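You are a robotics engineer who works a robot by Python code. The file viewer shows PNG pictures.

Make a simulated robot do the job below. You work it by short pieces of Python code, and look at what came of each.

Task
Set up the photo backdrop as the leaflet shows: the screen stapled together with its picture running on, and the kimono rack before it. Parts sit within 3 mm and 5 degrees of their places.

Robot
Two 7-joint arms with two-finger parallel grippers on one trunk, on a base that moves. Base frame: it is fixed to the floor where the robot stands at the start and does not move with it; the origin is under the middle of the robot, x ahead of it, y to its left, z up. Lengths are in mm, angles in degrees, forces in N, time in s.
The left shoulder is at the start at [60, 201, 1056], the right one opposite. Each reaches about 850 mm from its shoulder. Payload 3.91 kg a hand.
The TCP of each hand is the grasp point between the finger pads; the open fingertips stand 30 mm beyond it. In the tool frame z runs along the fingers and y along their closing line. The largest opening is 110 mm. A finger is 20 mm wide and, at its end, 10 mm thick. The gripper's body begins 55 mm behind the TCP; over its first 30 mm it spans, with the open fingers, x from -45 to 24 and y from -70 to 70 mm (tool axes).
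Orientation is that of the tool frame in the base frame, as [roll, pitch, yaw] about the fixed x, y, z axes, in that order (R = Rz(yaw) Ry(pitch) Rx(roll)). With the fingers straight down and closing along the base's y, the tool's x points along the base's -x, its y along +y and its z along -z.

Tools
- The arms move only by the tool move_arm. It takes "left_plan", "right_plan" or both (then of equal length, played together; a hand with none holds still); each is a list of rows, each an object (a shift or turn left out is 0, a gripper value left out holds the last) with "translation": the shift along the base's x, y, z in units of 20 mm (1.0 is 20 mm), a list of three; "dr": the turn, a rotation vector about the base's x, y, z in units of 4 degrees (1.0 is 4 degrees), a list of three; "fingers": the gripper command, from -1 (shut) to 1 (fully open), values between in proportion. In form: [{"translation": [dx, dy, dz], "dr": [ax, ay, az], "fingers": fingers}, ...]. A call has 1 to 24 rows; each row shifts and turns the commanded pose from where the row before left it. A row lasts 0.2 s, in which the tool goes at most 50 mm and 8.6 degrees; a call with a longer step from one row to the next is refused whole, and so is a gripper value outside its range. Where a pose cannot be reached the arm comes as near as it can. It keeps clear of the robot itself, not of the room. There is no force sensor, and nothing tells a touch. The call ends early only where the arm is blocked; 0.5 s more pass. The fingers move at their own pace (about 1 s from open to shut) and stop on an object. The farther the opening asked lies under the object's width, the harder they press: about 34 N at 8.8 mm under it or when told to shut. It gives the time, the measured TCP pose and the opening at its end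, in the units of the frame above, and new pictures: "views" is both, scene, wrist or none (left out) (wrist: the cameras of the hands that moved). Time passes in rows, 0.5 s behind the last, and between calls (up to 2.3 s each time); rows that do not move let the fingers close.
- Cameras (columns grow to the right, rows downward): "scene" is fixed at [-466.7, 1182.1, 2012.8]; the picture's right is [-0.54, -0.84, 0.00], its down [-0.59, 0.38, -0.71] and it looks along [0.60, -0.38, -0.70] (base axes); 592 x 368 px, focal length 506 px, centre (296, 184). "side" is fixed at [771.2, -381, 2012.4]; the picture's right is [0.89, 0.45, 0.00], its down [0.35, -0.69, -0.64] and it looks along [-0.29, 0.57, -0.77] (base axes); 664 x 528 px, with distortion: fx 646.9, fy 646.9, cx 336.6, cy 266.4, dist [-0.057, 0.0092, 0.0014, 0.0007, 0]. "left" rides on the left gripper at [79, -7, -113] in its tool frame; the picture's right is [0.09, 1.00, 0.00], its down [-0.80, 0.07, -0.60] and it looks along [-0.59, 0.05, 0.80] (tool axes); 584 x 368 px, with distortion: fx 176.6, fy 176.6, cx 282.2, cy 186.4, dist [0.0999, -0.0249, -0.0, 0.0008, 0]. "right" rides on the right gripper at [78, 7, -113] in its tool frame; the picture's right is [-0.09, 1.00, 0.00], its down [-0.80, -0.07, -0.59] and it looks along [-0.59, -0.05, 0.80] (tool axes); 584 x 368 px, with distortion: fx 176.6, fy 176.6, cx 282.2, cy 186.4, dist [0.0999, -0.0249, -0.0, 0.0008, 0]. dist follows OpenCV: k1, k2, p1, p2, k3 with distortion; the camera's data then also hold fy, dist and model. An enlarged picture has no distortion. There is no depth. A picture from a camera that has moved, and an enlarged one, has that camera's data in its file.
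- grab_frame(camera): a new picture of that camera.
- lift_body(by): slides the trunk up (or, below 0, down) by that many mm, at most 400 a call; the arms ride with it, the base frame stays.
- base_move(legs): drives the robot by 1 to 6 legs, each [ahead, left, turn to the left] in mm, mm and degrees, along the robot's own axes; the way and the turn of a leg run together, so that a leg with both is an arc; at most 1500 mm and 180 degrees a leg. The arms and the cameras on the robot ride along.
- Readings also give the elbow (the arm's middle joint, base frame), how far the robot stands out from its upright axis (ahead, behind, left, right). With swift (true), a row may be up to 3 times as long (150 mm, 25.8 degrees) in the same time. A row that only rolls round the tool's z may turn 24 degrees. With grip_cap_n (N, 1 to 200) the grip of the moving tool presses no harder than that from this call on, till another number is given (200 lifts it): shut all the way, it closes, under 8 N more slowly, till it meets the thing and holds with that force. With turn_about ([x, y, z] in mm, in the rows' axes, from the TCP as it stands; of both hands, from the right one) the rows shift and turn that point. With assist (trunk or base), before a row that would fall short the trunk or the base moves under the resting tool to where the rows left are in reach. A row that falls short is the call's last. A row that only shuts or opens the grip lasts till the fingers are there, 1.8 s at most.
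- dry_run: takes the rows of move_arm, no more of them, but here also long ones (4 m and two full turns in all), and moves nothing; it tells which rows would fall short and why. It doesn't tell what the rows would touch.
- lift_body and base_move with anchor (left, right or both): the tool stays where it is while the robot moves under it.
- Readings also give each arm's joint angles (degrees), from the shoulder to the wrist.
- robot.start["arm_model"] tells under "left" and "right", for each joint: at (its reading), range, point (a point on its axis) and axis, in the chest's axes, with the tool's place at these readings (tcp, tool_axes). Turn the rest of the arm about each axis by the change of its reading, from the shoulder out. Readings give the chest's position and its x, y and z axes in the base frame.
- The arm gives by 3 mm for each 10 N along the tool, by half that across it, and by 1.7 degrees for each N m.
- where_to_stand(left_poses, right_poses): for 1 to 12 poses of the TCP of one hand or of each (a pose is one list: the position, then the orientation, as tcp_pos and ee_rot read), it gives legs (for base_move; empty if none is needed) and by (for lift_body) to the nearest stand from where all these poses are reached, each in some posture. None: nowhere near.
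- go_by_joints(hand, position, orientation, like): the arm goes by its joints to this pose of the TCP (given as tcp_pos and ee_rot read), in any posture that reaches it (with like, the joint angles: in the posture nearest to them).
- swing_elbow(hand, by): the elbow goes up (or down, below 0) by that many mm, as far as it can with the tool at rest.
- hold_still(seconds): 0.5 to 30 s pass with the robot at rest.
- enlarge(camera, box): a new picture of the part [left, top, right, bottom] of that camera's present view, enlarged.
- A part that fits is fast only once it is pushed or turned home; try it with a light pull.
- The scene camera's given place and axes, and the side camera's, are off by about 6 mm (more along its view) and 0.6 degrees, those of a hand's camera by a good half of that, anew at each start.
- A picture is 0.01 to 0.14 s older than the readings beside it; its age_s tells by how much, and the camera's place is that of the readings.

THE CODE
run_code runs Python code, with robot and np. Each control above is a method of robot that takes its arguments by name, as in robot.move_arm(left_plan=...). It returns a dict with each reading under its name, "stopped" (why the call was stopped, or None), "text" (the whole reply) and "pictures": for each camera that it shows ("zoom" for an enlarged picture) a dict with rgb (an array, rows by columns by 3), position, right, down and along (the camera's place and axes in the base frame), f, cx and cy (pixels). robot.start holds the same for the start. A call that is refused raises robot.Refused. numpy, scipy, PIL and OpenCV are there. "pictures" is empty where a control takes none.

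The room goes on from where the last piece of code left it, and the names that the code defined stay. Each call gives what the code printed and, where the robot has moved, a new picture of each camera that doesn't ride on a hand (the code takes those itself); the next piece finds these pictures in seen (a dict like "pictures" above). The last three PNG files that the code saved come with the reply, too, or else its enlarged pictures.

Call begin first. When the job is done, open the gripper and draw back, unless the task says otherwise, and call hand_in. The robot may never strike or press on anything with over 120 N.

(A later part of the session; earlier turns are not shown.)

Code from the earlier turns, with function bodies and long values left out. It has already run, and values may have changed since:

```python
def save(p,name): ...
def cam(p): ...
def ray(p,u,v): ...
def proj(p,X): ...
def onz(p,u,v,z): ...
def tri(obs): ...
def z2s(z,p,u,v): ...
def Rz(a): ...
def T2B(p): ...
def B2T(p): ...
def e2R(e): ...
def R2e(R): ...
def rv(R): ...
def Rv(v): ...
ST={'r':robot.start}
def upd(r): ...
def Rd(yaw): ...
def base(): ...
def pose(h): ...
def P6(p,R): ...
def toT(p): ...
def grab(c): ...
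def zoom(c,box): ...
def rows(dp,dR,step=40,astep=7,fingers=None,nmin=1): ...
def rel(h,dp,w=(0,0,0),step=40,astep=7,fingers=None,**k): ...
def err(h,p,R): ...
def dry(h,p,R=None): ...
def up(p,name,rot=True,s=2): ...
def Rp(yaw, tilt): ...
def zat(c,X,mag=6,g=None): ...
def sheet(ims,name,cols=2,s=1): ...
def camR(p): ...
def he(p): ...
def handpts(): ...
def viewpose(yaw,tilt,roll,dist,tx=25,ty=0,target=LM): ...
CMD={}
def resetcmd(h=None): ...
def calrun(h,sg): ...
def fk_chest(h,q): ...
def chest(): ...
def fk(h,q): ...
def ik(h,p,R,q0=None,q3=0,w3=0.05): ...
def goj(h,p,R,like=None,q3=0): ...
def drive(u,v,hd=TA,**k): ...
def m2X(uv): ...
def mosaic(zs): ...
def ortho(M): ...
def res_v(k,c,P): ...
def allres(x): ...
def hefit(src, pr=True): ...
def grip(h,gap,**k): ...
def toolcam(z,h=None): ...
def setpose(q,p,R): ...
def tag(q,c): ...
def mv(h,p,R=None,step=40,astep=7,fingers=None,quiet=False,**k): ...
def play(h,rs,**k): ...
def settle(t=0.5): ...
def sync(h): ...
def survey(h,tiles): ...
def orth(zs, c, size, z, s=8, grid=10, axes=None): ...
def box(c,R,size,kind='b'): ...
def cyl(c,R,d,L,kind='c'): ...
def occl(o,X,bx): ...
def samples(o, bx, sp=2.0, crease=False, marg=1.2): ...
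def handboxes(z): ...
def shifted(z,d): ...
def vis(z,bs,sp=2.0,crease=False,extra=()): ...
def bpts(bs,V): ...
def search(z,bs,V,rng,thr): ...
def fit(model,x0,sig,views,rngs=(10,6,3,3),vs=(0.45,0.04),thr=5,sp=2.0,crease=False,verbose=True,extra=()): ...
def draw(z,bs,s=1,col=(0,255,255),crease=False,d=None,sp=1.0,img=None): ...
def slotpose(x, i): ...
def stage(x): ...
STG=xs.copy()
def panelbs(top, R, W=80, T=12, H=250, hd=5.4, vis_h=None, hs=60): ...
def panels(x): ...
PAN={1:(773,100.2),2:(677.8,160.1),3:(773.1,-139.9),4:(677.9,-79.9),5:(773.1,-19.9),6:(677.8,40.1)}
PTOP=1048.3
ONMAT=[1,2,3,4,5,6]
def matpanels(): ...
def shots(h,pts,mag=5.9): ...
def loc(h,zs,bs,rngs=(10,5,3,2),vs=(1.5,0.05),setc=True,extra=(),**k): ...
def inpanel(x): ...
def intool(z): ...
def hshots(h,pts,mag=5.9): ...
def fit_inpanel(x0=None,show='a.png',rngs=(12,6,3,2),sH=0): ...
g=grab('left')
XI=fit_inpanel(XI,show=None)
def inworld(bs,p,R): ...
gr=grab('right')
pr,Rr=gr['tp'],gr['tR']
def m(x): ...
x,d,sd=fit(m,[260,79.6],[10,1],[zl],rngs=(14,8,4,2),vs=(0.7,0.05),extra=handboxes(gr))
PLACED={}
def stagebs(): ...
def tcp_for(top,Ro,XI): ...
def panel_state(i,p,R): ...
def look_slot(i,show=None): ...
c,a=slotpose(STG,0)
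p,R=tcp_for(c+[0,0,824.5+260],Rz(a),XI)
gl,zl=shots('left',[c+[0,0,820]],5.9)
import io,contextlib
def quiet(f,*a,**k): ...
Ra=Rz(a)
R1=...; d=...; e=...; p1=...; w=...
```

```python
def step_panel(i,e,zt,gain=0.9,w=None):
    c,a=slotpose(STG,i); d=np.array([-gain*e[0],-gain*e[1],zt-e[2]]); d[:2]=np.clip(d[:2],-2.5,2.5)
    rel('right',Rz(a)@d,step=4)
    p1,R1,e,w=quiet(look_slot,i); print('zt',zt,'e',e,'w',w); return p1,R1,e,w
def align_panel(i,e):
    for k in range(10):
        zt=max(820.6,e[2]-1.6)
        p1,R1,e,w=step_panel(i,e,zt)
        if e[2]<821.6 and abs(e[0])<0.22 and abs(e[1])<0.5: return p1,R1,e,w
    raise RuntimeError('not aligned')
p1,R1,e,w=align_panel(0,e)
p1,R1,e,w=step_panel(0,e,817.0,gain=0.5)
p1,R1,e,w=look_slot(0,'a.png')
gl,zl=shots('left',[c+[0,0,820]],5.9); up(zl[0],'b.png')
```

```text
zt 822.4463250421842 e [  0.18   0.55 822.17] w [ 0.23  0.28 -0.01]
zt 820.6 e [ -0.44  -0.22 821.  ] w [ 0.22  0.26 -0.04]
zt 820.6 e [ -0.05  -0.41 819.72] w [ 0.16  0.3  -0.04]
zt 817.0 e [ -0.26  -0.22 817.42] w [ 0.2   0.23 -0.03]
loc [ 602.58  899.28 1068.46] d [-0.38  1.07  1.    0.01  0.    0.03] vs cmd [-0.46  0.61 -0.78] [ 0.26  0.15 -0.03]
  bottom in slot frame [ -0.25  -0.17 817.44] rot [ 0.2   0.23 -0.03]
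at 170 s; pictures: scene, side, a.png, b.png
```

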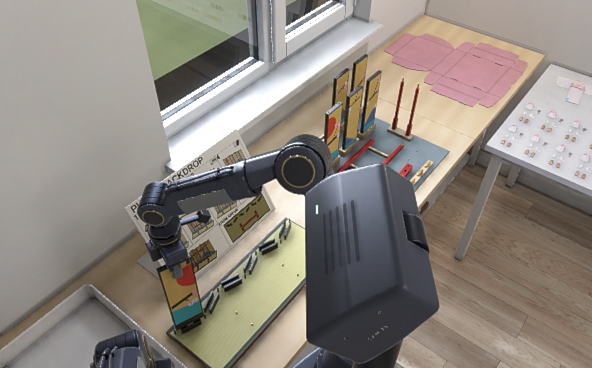

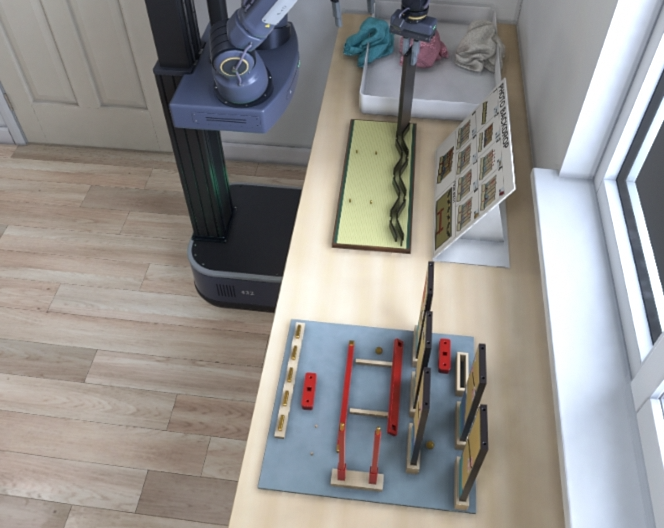

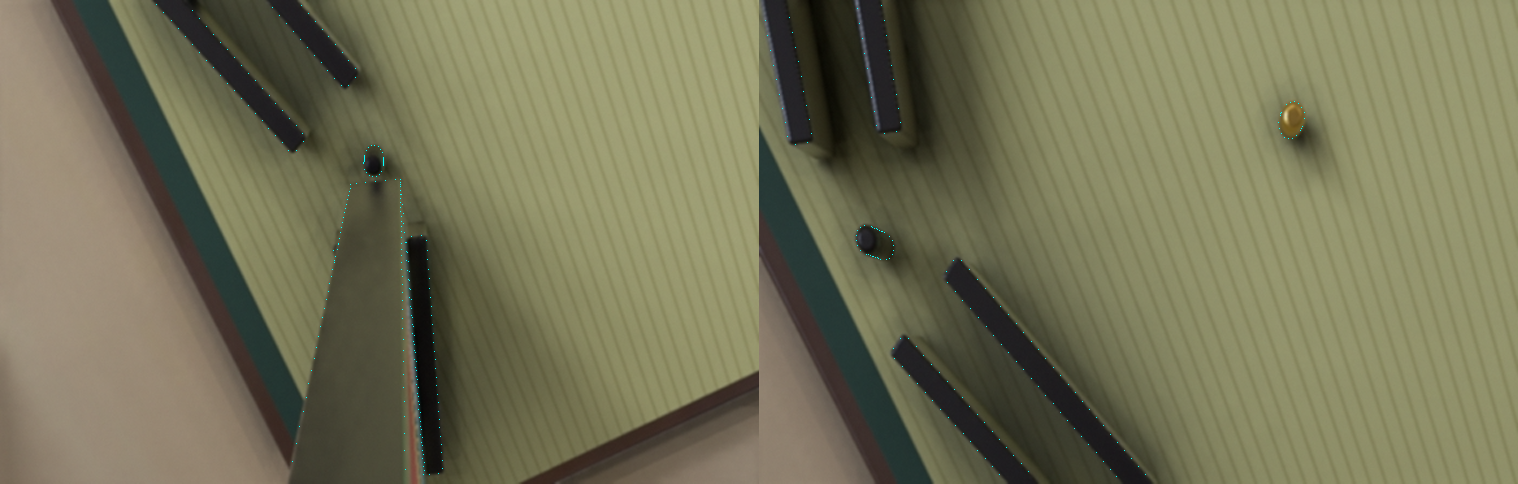

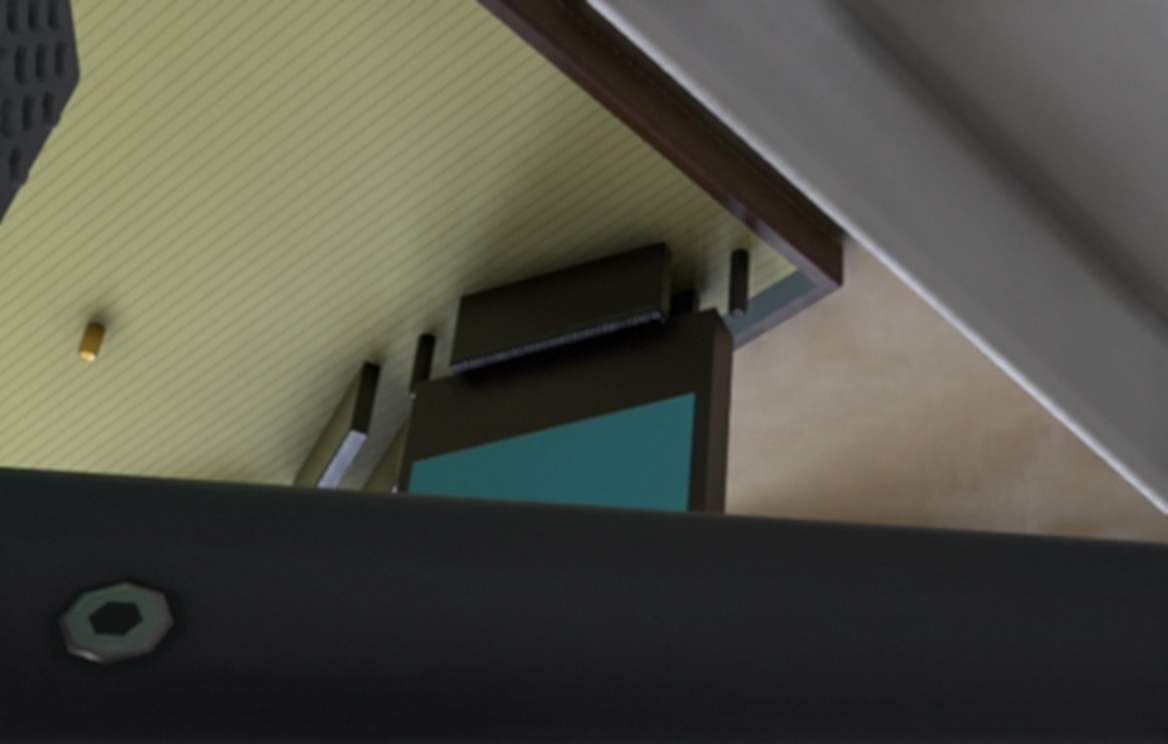

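```python
def sink_panel(i,e,zs=(813.5,809,803,798.5)):
    for zt in zs:
        p1,R1,e,w=step_panel(i,e,zt,gain=0.5)
        if e[2]>zt+1.6: raise RuntimeError('held up')
    return p1,R1,e,w
p1,R1,e,w=sink_panel(0,e)
p1,R1,e,w=step_panel(0,e,796.0,gain=0.3)
p1,R1,e,w=step_panel(0,e,e[2]-1.2,gain=0)
p1,R1,e,w=look_slot(0,'a.png')
gl,zl=shots('left',[c+[0,0,820]],5.9); up(zl[0],'b.png')
```

```text
zt 813.5 e [ -0.03  -0.65 813.53] w [0.06 0.17 0.02]
zt 809 e [  0.24  -0.37 809.49] w [-0.11  0.25  0.01]
zt 803 e [  0.5   -0.24 802.31] w [-0.08  0.07 -0.06]
zt 798.5 e [  0.46  -0.29 798.56] w [-0.03  0.02 -0.01]
zt 796.0 e [  0.36   0.07 796.42] w [-0.05 -0.1  -0.02]
zt 795.2188870784896 e [  0.42   0.26 796.35] w [ 0.03 -0.07 -0.  ]
loc [ 602.35  900.6  1047.34] d [-0.37  0.68  0.42  0.01  0.    0.01] vs cmd [-0.61  1.04  0.63] [ 0.01 -0.08 -0.01]
  bottom in slot frame [  0.41   0.26 796.31] rot [ 0.03 -0.07 -0.01]
at 177 s; pictures: scene, side, a.png, b.png
```

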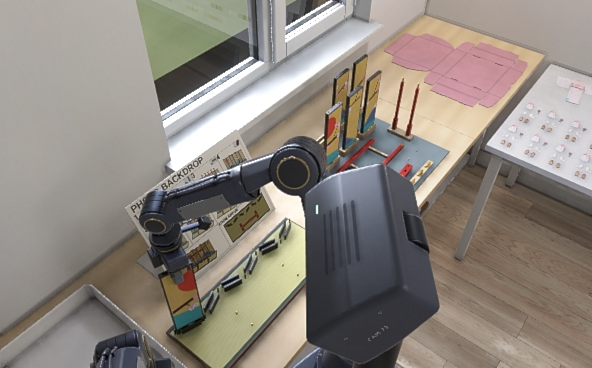

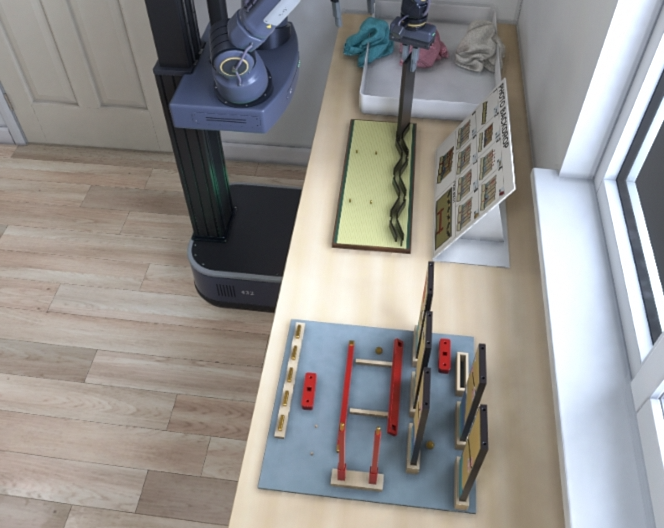

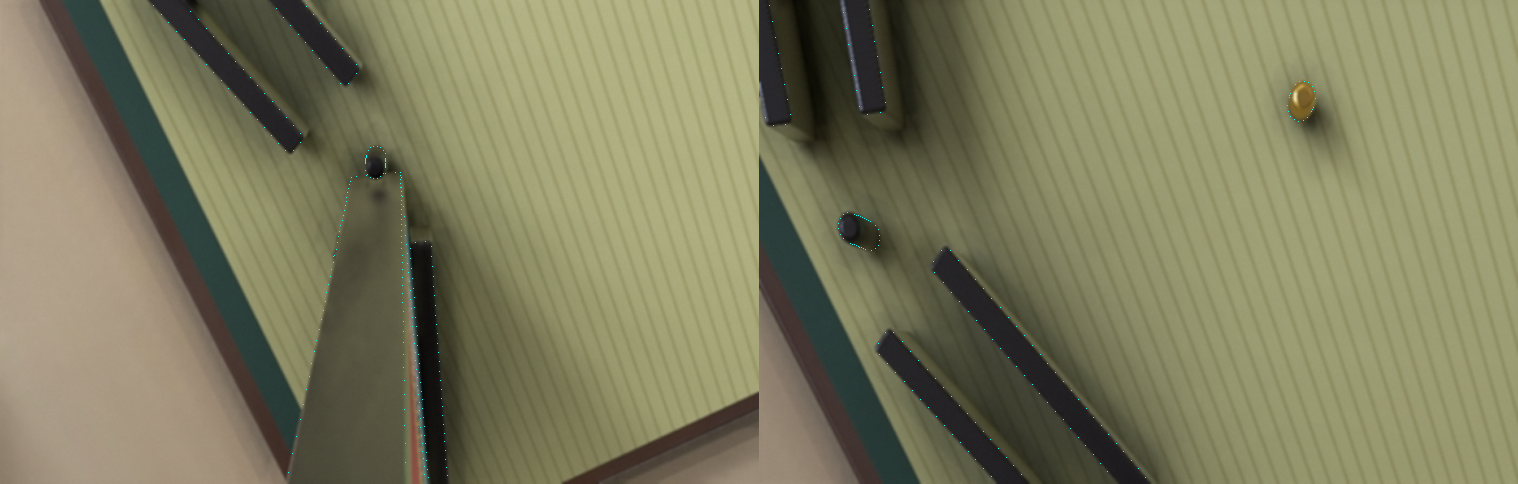

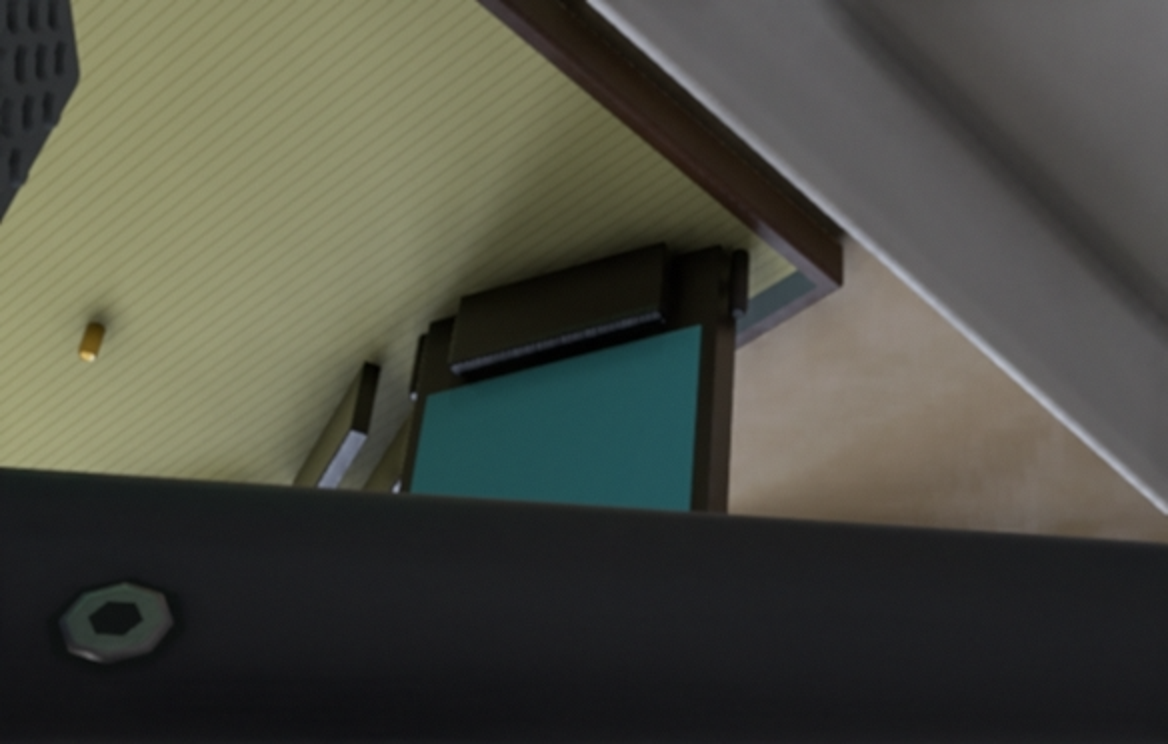

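```python
def meas_panel(i,show='a.png'):
    c,a=slotpose(STG,i); R=Rz(a); settle()
    g,zs=shots('right',[c+R@[0,-30,820],c+R@[0,-25,1056],c+R@[0,25,1056],c+R@[-70,-60,800]],5)
    PLACED.pop(i,None); sb=stagebs()
    def m(x): return sb+panelbs(c+R@x[:3],R@Rv(x[3:6]),79.6,11.7,260,hd=4.8)
    x,d,sd=fit(m,[0,0,1056.5,0,0,0],[1.5,1,1,0.2,0.5,0.5],[zs],rngs=(12,6,3,2),vs=(0.8,0.04),crease=False)
    PLACED[i]=(c+R@x[:3],R@Rv(x[3:6]))
    if show: sheet([draw(z,m(x),1.3,d=d[0],sp=2) for z in zs],show)
CMD['right']=[p1,R1]
print(grip('right',36)); rel('right',[0,0,50],step=15)
meas_panel(0)
```

```text
35.5
fit [  -0.12    0.03 1056.46    0.1     0.05    0.13] 
 sd [0.18 0.24 0.64 0.07 0.04 0.09] n 601 med 0.21 inl 0.92
at 180 s; pictures: scene, side, a.png
```

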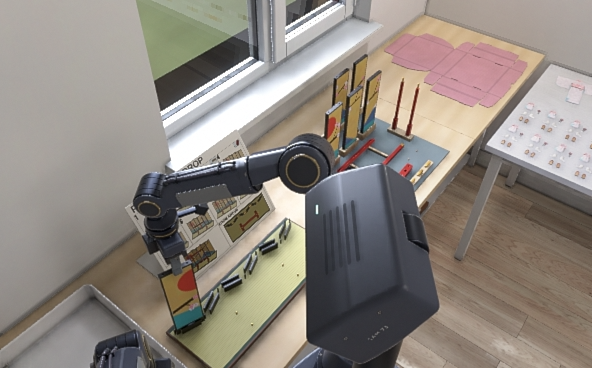

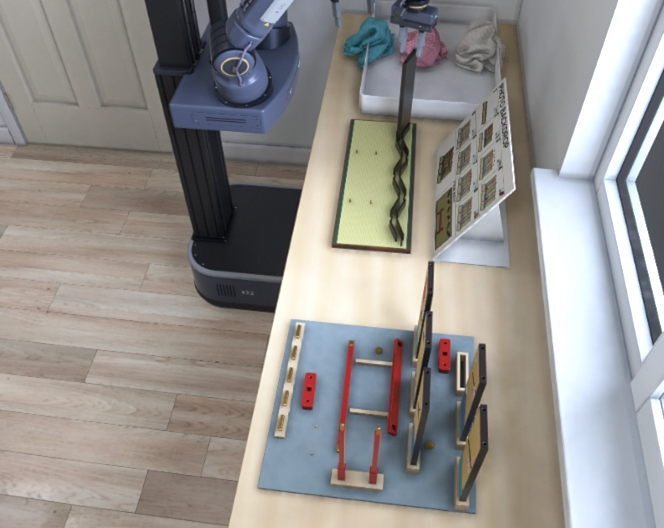

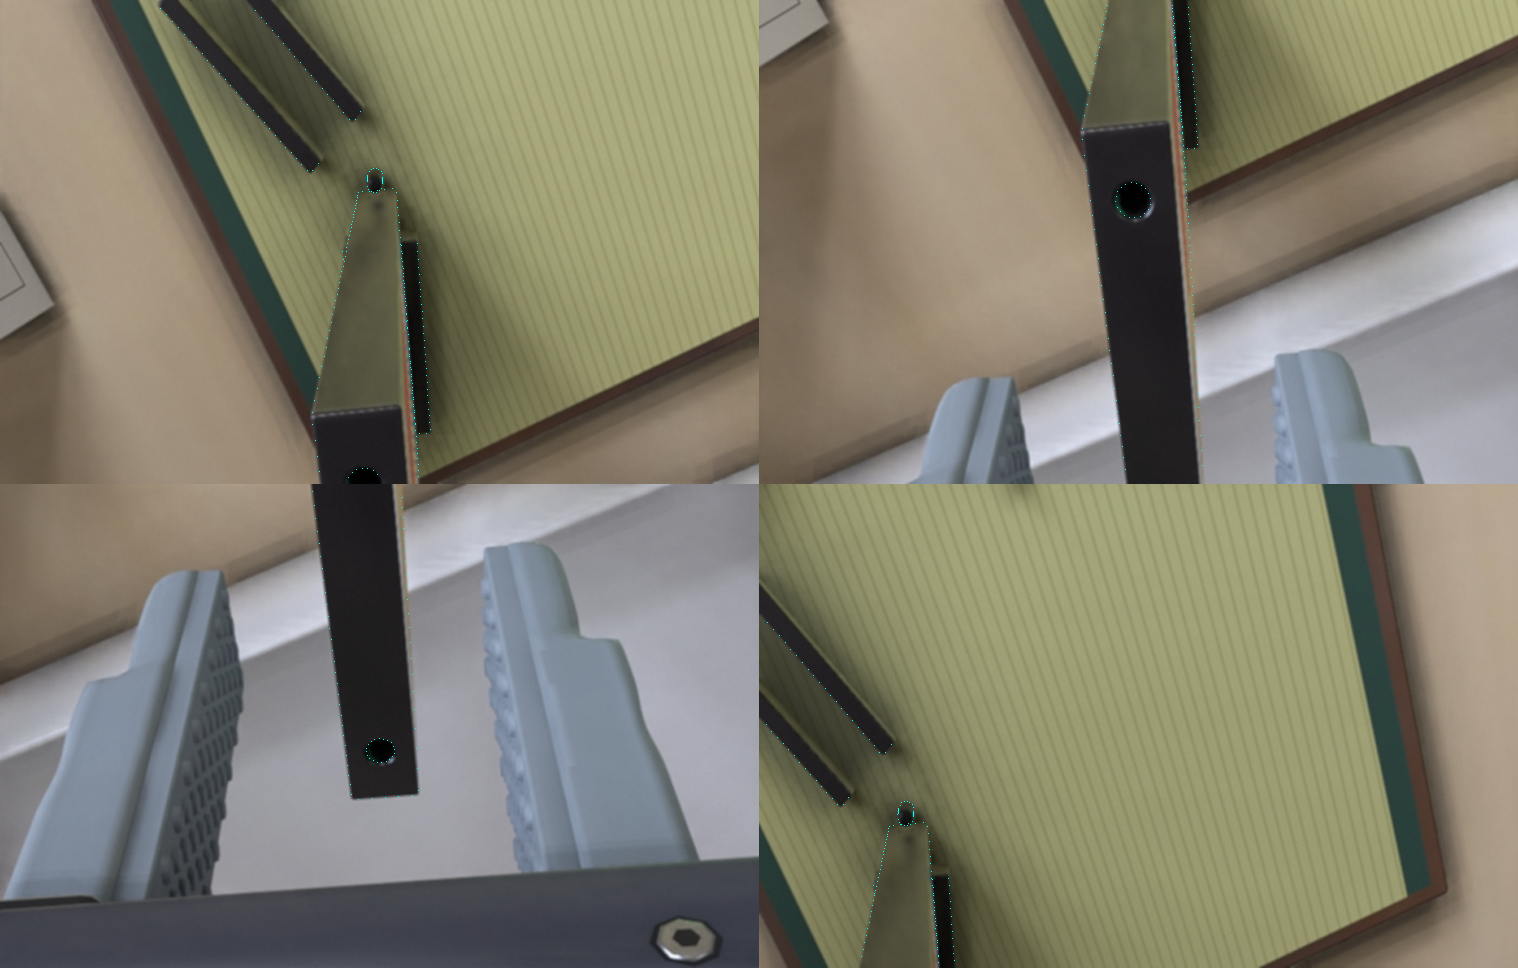

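```python
def pick_panel(n,vb):
    global XI
    u,v=PAN[n]
    drive(105,vb); sync('right'); sync('left')
    mv('right',[u-20,v,1115],Rp(90,0),quiet=True); mv('right',[u,v,1097],Rp(90.08,0),step=15,quiet=True); settle()
    pts=[[u,v-25,1048],[u,v+25,1048],[u,v-40,814],[u+(95 if u<700 else -95),v,900]]
    g,zs=shots('right',pts,4.5); p,R=loc('right',zs,matpanels(),setc=False)
    rel('right',np.r_[u,v,1060]-p,step=15,w=0.5*rv(Rp(90.08,0)@R.T)); settle()
    g,zs=shots('right',pts,4.5); p,R=loc('right',zs,matpanels(),setc=False)
    rel('right',np.r_[u,v,1040]-p,step=8); settle()
    g,zs=shots('right',pts,4.5); p,R=loc('right',zs,matpanels())
    print('grasp err',p-[u,v,1040],rv(R@Rp(90.08,0).T))
    if np.abs(p-[u,v,1040]).max()>2: raise RuntimeError('off')
    gp=grip('right',0); settle(); gp=ST['r']['right_finger_gap']; print('gap',gp)
    if not 10.5<gp<12.8: raise RuntimeError('grip')
    ONMAT.remove(n); x0=[(p[1]-v),0,p[2]-PTOP,0,0,0,260,79.6,11.7]
    rel('right',[0,0,36],step=9); rel('right',[0,0,30],step=15)
    return x0
mv('right',[600,880,1130],quiet=True); mv('right',[490,820,1150],Rp(90,0))
mv('left',[400,1170,1200],Rp(0,0))
x0=pick_panel(2,330)
mv('right',[520,200,1120],Rp(90,0),step=30); settle()
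XI=fit_inpanel(x0)
```

```text
right at [ 490.69  817.79 1146.9 ] err [ 0.69 -2.21 -3.1 ] [ 0.1 -0.  -0.1] q [ -7.  13.  15. 104. -23.  73. -59.]
left at [ 400.38 1168.75 1200.1 ] err [ 0.38 -1.25  0.1 ] [-0.1  0.  -0.1] q [-25.  -7.  -3. 112. -19.  84.  25.]
base (array([103.08, 329.41]), 20.1)
loc [ 677.06  162.01 1098.34] d [ 0.47  1.11  0.43 -0.02  0.03 -0.02] vs cmd [-0.74  1.91  1.34] [-0.14  0.19  0.12]
loc [ 677.35  159.76 1060.67] d [ 0.05  1.11  2.12 -0.04 -0.02 -0.03] vs cmd [-1.19  1.56  2.01] [-0.19  0.25  0.16]
loc [ 677.95  159.95 1039.89] d [-0.92  0.25  1.8  -0.04 -0.   -0.04] vs cmd [-1.05  1.41  1.91] [-0.23  0.26  0.15]
grasp err [ 0.15 -0.15 -0.11] [-0.16  0.17  0.09]
gap 11.6
right at [ 521.08  200.15 1118.6 ] err [ 1.08  0.15 -1.4 ] [ 0.2 -0.3 -0.3] q [ -9.  19.  14. 102. -25.  68. -56.]
fit [  0.32   0.11  -8.71  -0.22   0.11  -0.03 260.    79.6   11.71] 
 sd [0.43 0.13 1.06 0.09 0.03 0.13 0.   0.   0.14] n 133 med 0.21 inl 0.92
at 199 s; pictures: scene, side, a.png
```

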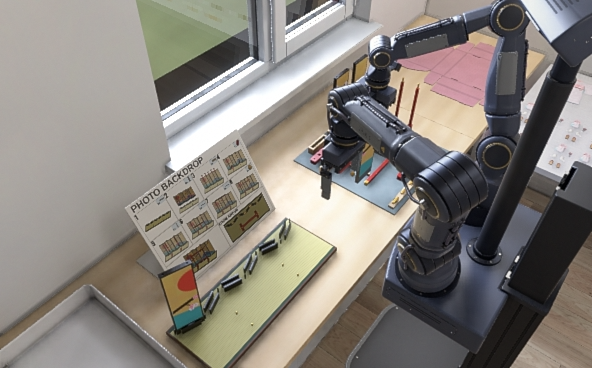

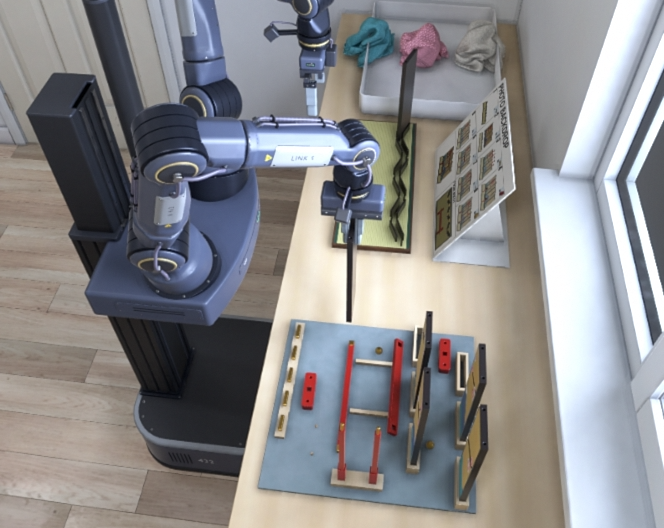

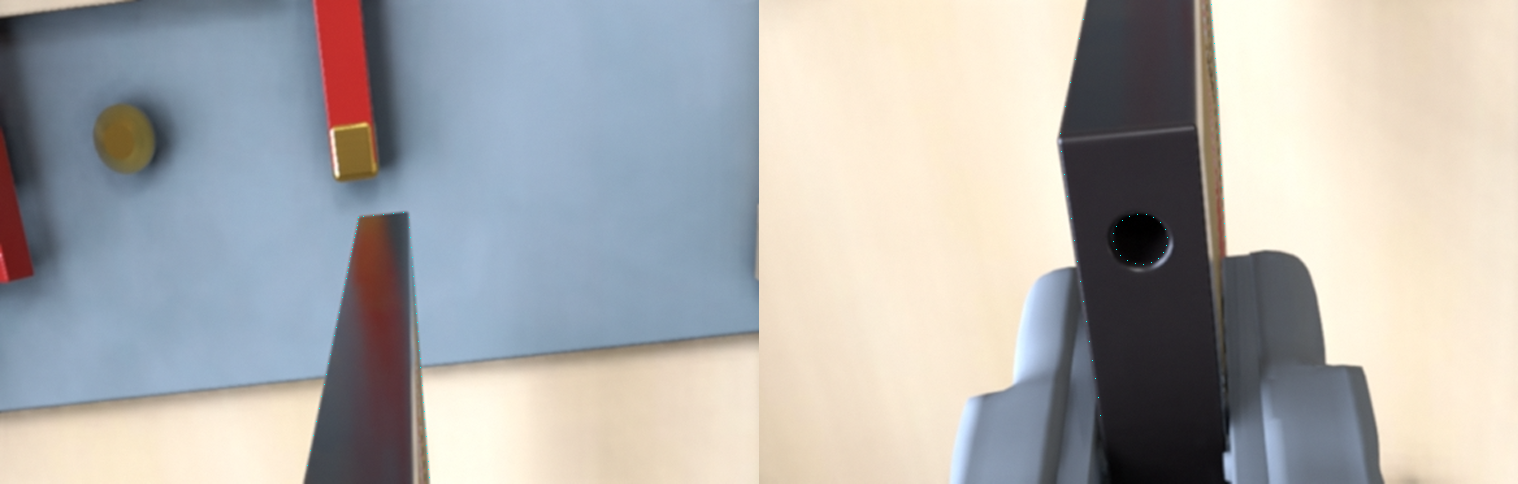

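```python
def approach_panel(i):
    c,a=slotpose(STG,i); Ra=Rz(a)
    drive(100,c[1]+90); sync('right'); sync('left')
    p,R=tcp_for(c+Ra@[0,-25,850+260],Ra,XI)
    mv('right',[520,p[1],p[2]],R,step=25,quiet=True); mv('right',p,R,step=20,quiet=True)
    p,R=tcp_for(c+Ra@[0,-10,836+260],Ra,XI); mv('right',p,R,step=8,quiet=True)
    p1,R1,e,w=quiet(look_slot,i); print(e,w)
    # half the rotation error is play in the joints
    dw=-0.6*(Ra@w); lever=R1@np.array([0,0,251.])
    d=Ra@(np.array([0,-3.5,831])-e)-np.cross(np.radians(dw),lever)
    rel('right',d,w=dw,step=4); p1,R1,e,w=quiet(look_slot,i); print(e,w)
    rel('right',Ra@(np.array([0,-1.0,826.5])-e),step=3); p1,R1,e,w=quiet(look_slot,i); print(e,w)
    return e
e=approach_panel(1)
p1,R1,e,w=align_panel(1,e)
p1,R1,e,w=step_panel(1,e,817.0,gain=0.5)
p1,R1,e,w=look_slot(1,'a.png')
```

```text
base (array([ 98.44, 911.08]), 20.3)
[  0.98  -8.66 836.61] [ 0.11 -0.33 -0.17]
[ -1.62  -4.21 830.35] [-0.03  0.26 -0.18]
[ -0.12  -1.11 825.95] [-0.04  0.25 -0.15]
zt 824.3542005039584 e [ -0.24  -0.33 824.67] w [-0.07  0.22 -0.16]
zt 823.0694522846953 e [  1.    -0.1  823.34] w [-0.08  0.24 -0.21]
zt 821.7397468729803 e [ -0.12   0.22 821.4 ] w [-0.01  0.27 -0.15]
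zt 817.0 e [  0.12   0.46 817.8 ] w [-0.03  0.25 -0.16]
loc [ 604.15  820.94 1069.22] d [-0.71  1.02 -0.15  0.02  0.01  0.01] vs cmd [0.04 0.64 0.58] [ 0.02  0.06 -0.26]
  bottom in slot frame [  0.16   0.4  817.94] rot [-0.03  0.25 -0.16]
at 214 s; pictures: scene, side, a.png
```

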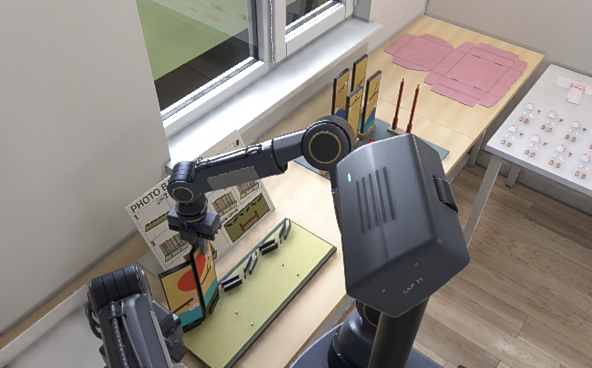

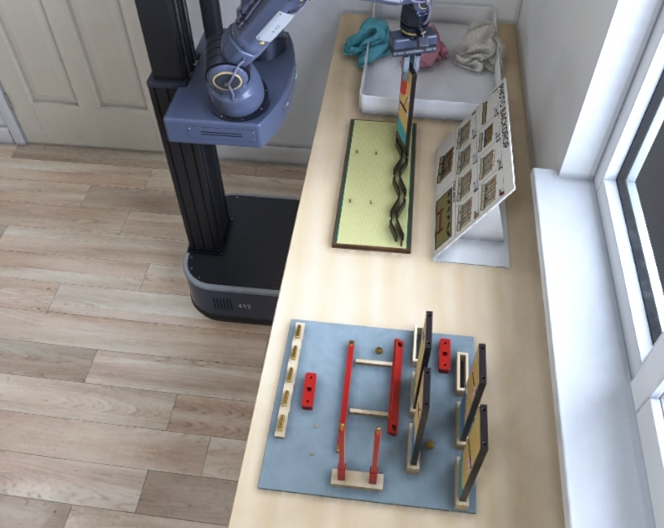

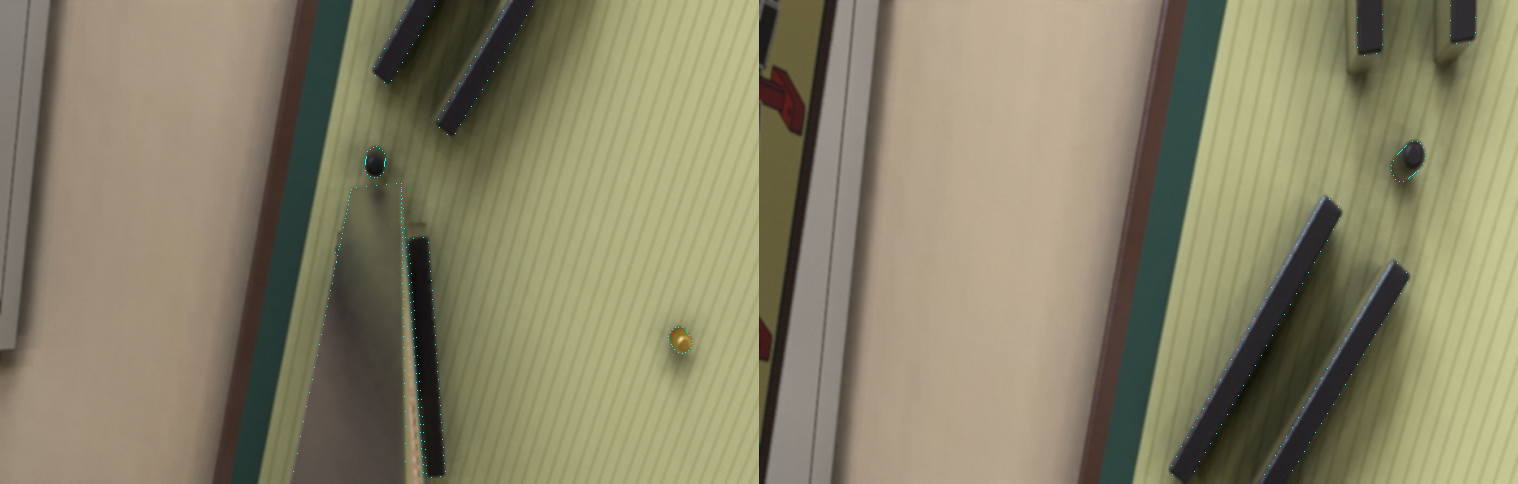

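```python
def seat_panel(i,e):
    p1,R1,e,w=sink_panel(i,e,(814,810,804,799))
    p1,R1,e,w=step_panel(i,e,796.2,gain=0.3)
    z0=e[2]; p1,R1,e,w=step_panel(i,e,e[2]-1.2,gain=0)
    if z0-e[2]>0.8: p1,R1,e,w=step_panel(i,e,e[2]-1.0,gain=0)
    if abs(e[2]-796.4)>1.3: raise RuntimeError('not seated')
    CMD['right']=[p1,R1]
    print(grip('right',36)); rel('right',[0,0,50],step=15)
    meas_panel(i)
seat_panel(1,e)
```

```text
zt 814 e [ -0.5    0.64 813.81] w [-0.02  0.29 -0.14]
zt 810 e [ -0.14  -0.52 809.54] w [ 0.05  0.29 -0.19]
zt 804 e [ -0.18  -0.24 803.9 ] w [-0.06  0.28 -0.16]
zt 799 e [ -0.13  -0.   799.42] w [-0.03  0.3  -0.19]
zt 796.2 e [ -0.22   0.49 796.16] w [-0.05  0.25 -0.16]
zt 794.962004956069 e [ -0.14   0.29 795.41] w [ 0.03  0.28 -0.2 ]
35.7
fit [  -0.01   -0.26 1056.24   -0.11    0.11    0.17] 
 sd [0.18 0.25 0.56 0.12 0.04 0.1 ] n 716 med 0.39 inl 0.90
at 223 s; pictures: scene, side, a.png
```

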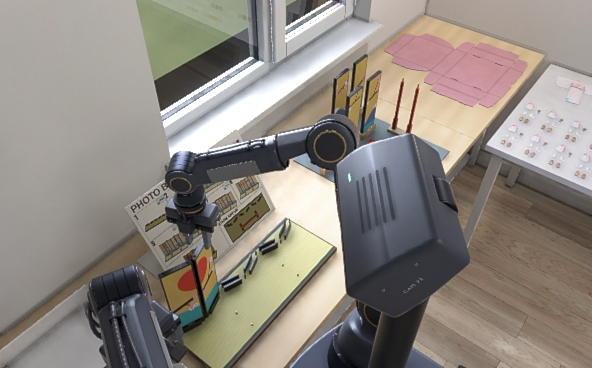

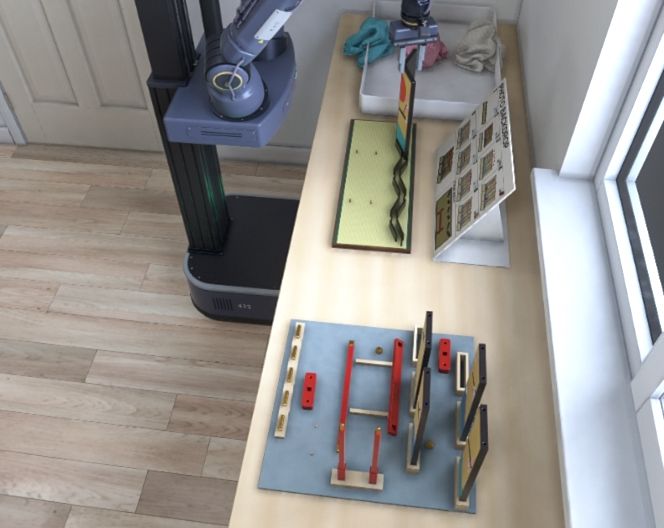

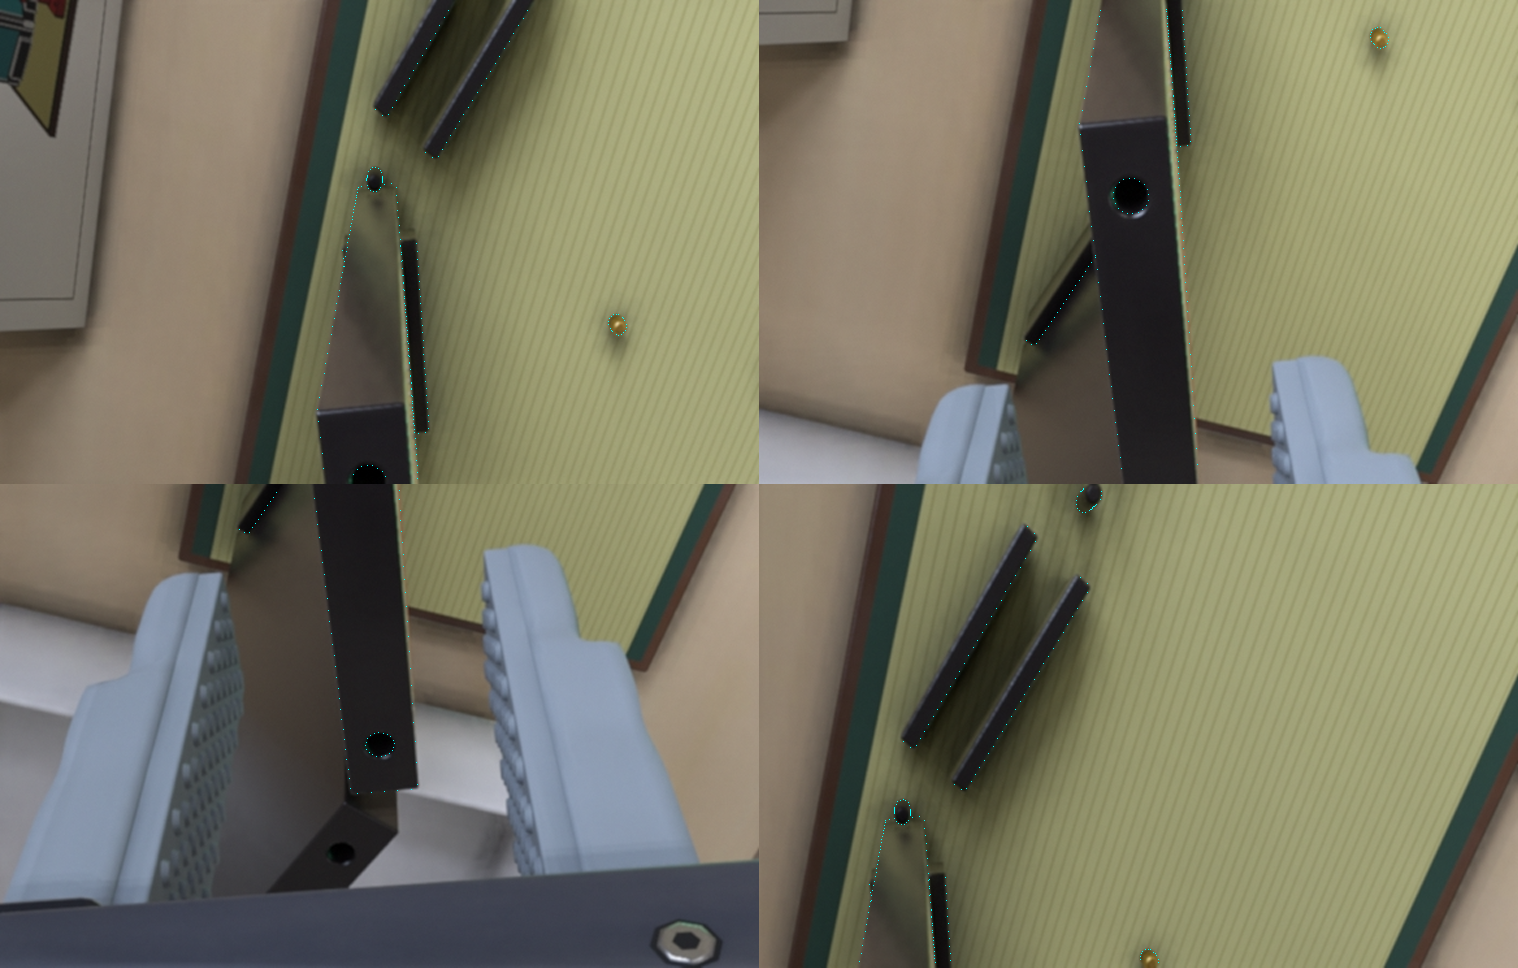

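```python
def leave():
    p=CMD['right'][0]; vb=base()[0][1]
    mv('right',[p[0],p[1],1135],quiet=True); mv('right',[490,vb-150,1160],Rp(90,0),quiet=True)
leave()
x0=pick_panel(3,70)
mv('right',[725,-135,1108],Rp(90,0),step=15)
mv('right',[725,-20,1108],Rp(90,0),step=25)
sheet([zat('side',[725,-20,950],3)],'a.png',1)
```

```text
base (array([106.13,  62.36]), 20.1)
loc [ 773.37 -137.26 1098.76] d [0.41 0.3  1.68 0.06 0.11 0.05] vs cmd [0.27 2.64 1.76] [ 0.01 -0.19 -0.21]
loc [ 772.74 -140.51 1060.8 ] d [0.42 1.   1.17 0.02 0.01 0.07] vs cmd [-0.08  2.03  2.56] [ 0.03 -0.11 -0.14]
loc [ 772.71 -139.11 1039.07] d [-0.19  0.35  1.84  0.01  0.01  0.06] vs cmd [-0.47  2.82  1.63] [-0.01 -0.09 -0.18]
grasp err [-0.39  0.79 -0.93] [-0.02  0.01 -0.07]
gap 11.4
right at [ 723.58 -136.41 1106.1 ] err [-1.42 -1.41 -1.9 ] [ 0.   0.1 -0.1] q [ -3.  48.   9.  52. -27.  84. -77.]
right at [ 723.99  -19.81 1106.8 ] err [-1.01  0.19 -1.2 ] [-0.1  0.  -0.1] q [-14.  55.   9.  47. -26.  86. -67.]
at 243 s; pictures: scene, side, a.png
```

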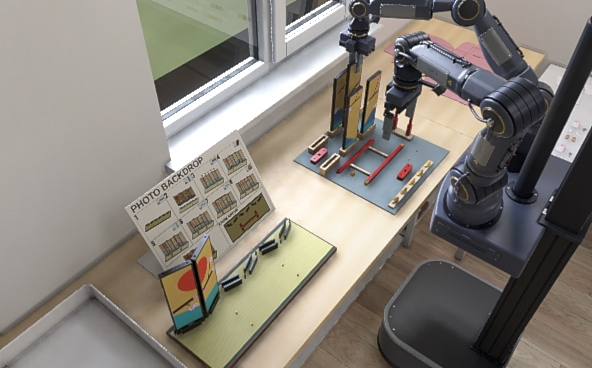

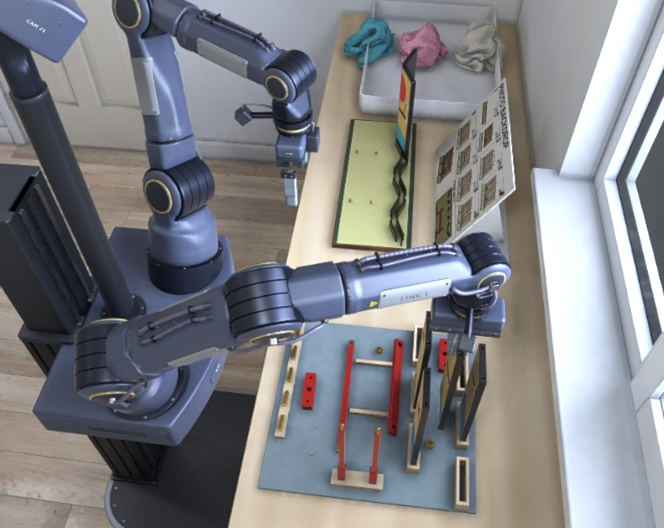

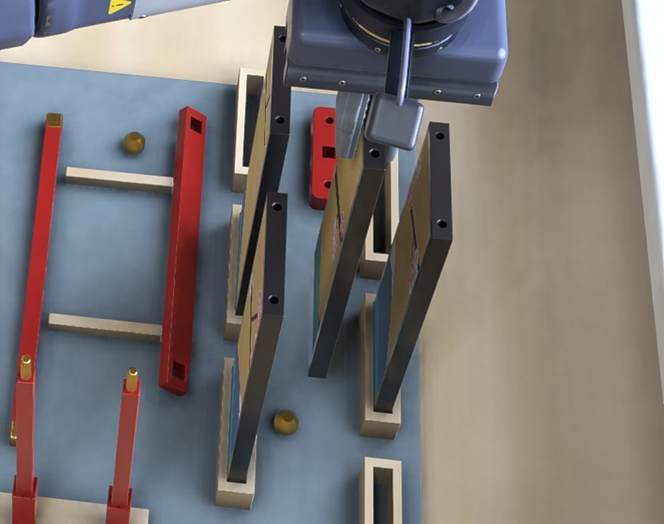

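```python
drive(105,270); sync('right'); sync('left'); print(CMD['right'][0])
mv('right',[690,190,1115],Rp(90,0),step=25,quiet=True); mv('right',[520,150,1120],Rp(90,0),step=30,quiet=True); settle()
XI=fit_inpanel(x0,show='b.png')
e=approach_panel(2)
p1,R1,e,w=align_panel(2,e)
p1,R1,e,w=step_panel(2,e,817.0,gain=0.5)
p1,R1,e,w=look_slot(2,'a.png')
```

```text
base (array([102.7 , 267.83]), 20.1)
[ 722.14  185.84 1106.91]
fit [  0.64   0.19  -9.71   0.1    0.02   0.02 260.    79.6   11.69] 
 sd [0.43 0.13 1.04 0.09 0.04 0.14 0.   0.   0.15] n 130 med 0.27 inl 0.88
base (array([ 98.43, 829.46]), 20.2)
[  0.4   -9.65 835.74] [-0.03 -0.29 -0.1 ]
[ -1.51  -3.5  831.27] [ 0.22  0.25 -0.08]
[  0.19  -0.26 826.81] [ 0.17  0.3  -0.06]
zt 825.2087280602018 e [ -0.29   0.13 824.87] w [ 0.15  0.23 -0.08]
zt 823.2704399387289 e [  0.03   0.01 823.14] w [ 0.15  0.25 -0.09]
zt 821.5362048116868 e [  0.69  -0.03 821.31] w [ 0.19  0.24 -0.1 ]
zt 820.6 e [  0.08   0.42 820.67] w [ 0.11  0.25 -0.08]
zt 817.0 e [ -0.05   0.6  816.71] w [ 0.12  0.23 -0.1 ]
loc [ 605.54  739.09 1067.03] d [ 0.33  0.21  0.57 -0.   -0.01  0.01] vs cmd [ 0.22  1.57 -0.58] [ 0.12  0.03 -0.16]
  bottom in slot frame [ -0.08   0.58 816.75] rot [ 0.12  0.24 -0.1 ]
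at 263 s; pictures: scene, side, b.png, a.png
```

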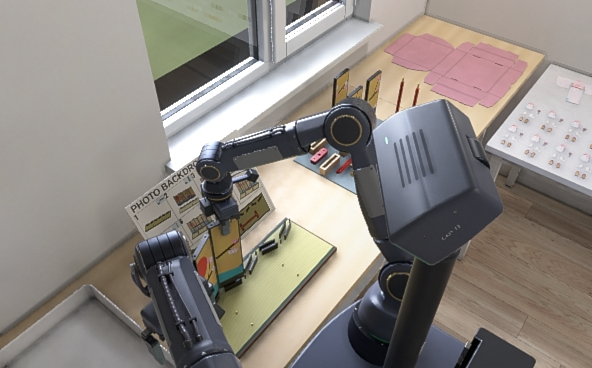

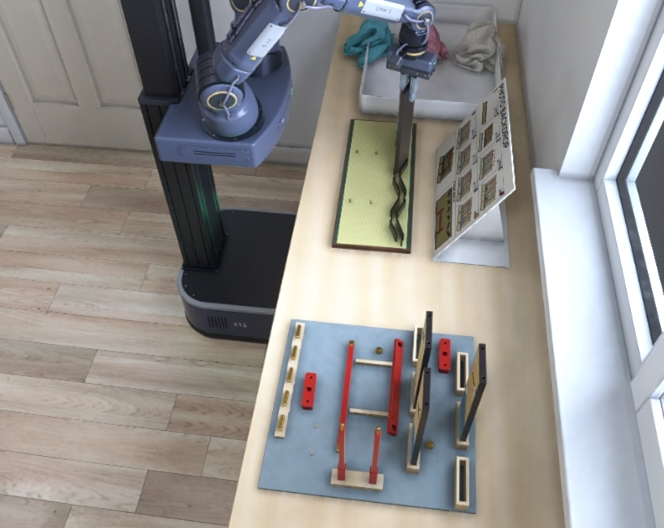

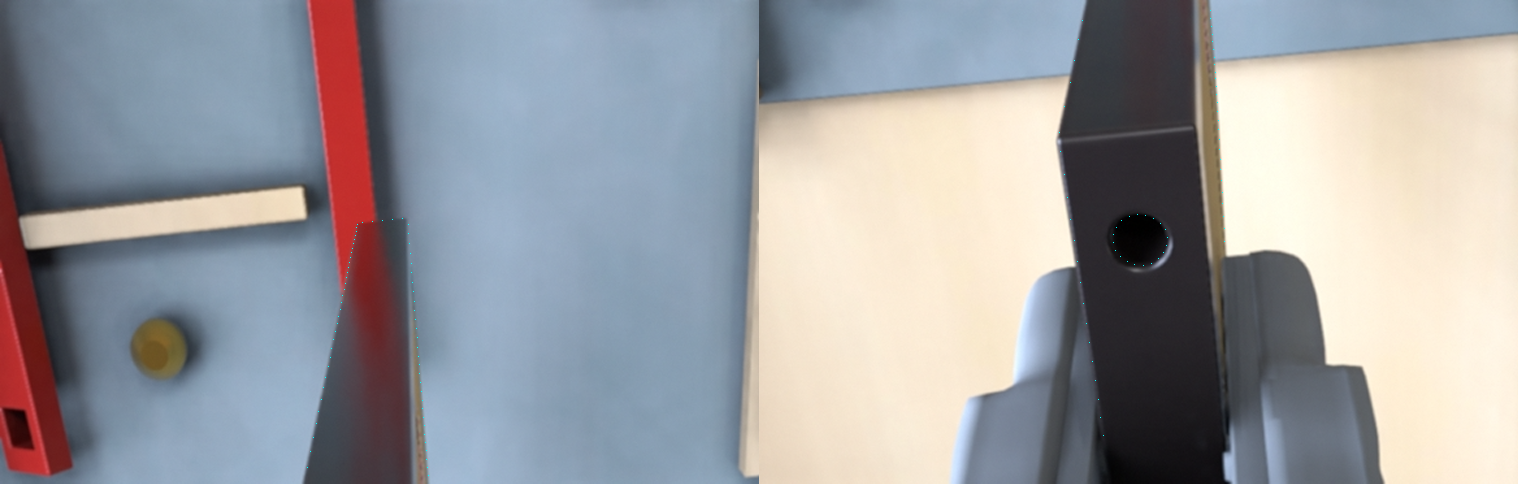

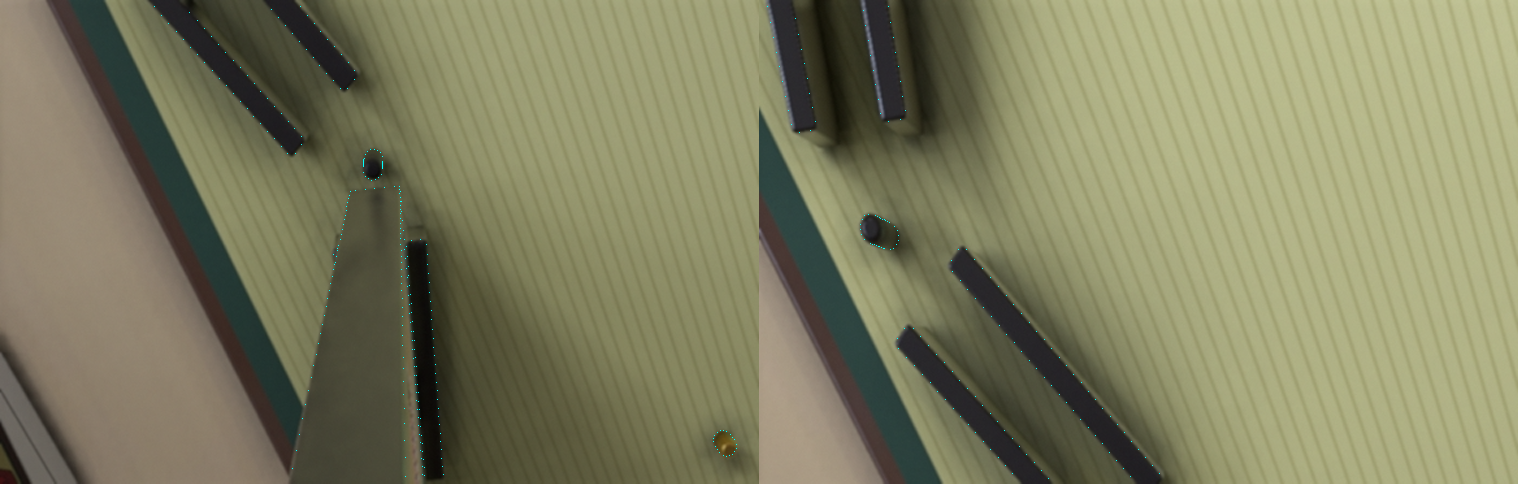

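```python
seat_panel(2,e)
leave()
x0=pick_panel(4,130)
settle(); g,zs=shots('right',[[545,-150,1010],[610,-150,1010],[580,-150,810]],3)
sheet([g]+zs,'b.png')
```

```text
zt 814 e [ -0.3   -0.51 814.85] w [ 0.13  0.24 -0.09]
zt 810 e [ -0.31  -0.11 809.23] w [ 0.15  0.21 -0.07]
zt 804 e [  0.03  -0.37 804.62] w [ 0.16  0.31 -0.07]
zt 799 e [ -0.06   0.24 798.63] w [ 0.16  0.28 -0.05]
zt 796.2 e [ -0.06   0.24 796.54] w [ 0.2   0.29 -0.07]
zt 795.3419918265919 e [ -0.09   0.36 796.33] w [ 0.15  0.29 -0.06]
35.6
fit [  -0.01    0.23 1056.63    0.05    0.09    0.02] 
 sd [0.17 0.25 0.57 0.07 0.04 0.08] n 709 med 0.25 inl 0.95
base (array([107.69, 136.82]), 20.6)
loc [ 677.3   -80.34 1098.86] d [ 0.08  0.08  2.71 -0.02  0.06 -0.  ] vs cmd [-0.6  -0.44  1.86] [ 0.09 -0.06  0.28]
loc [ 678.19  -80.6  1060.19] d [-0.01 -0.85  3.01 -0.01  0.05  0.06] vs cmd [-0.31 -1.15  2.04] [ 0.15 -0.09  0.45]
loc [ 677.63  -79.   1039.51] d [ 0.06  1.59  2.48 -0.   -0.03  0.02] vs cmd [-0.57 -0.25  1.55] [ 0.19 -0.1   0.43]
grasp err [-0.27  0.9  -0.49] [ 0.14 -0.07  0.29]
gap 11.5
at 288 s; pictures: scene, side, a.png, b.png
```

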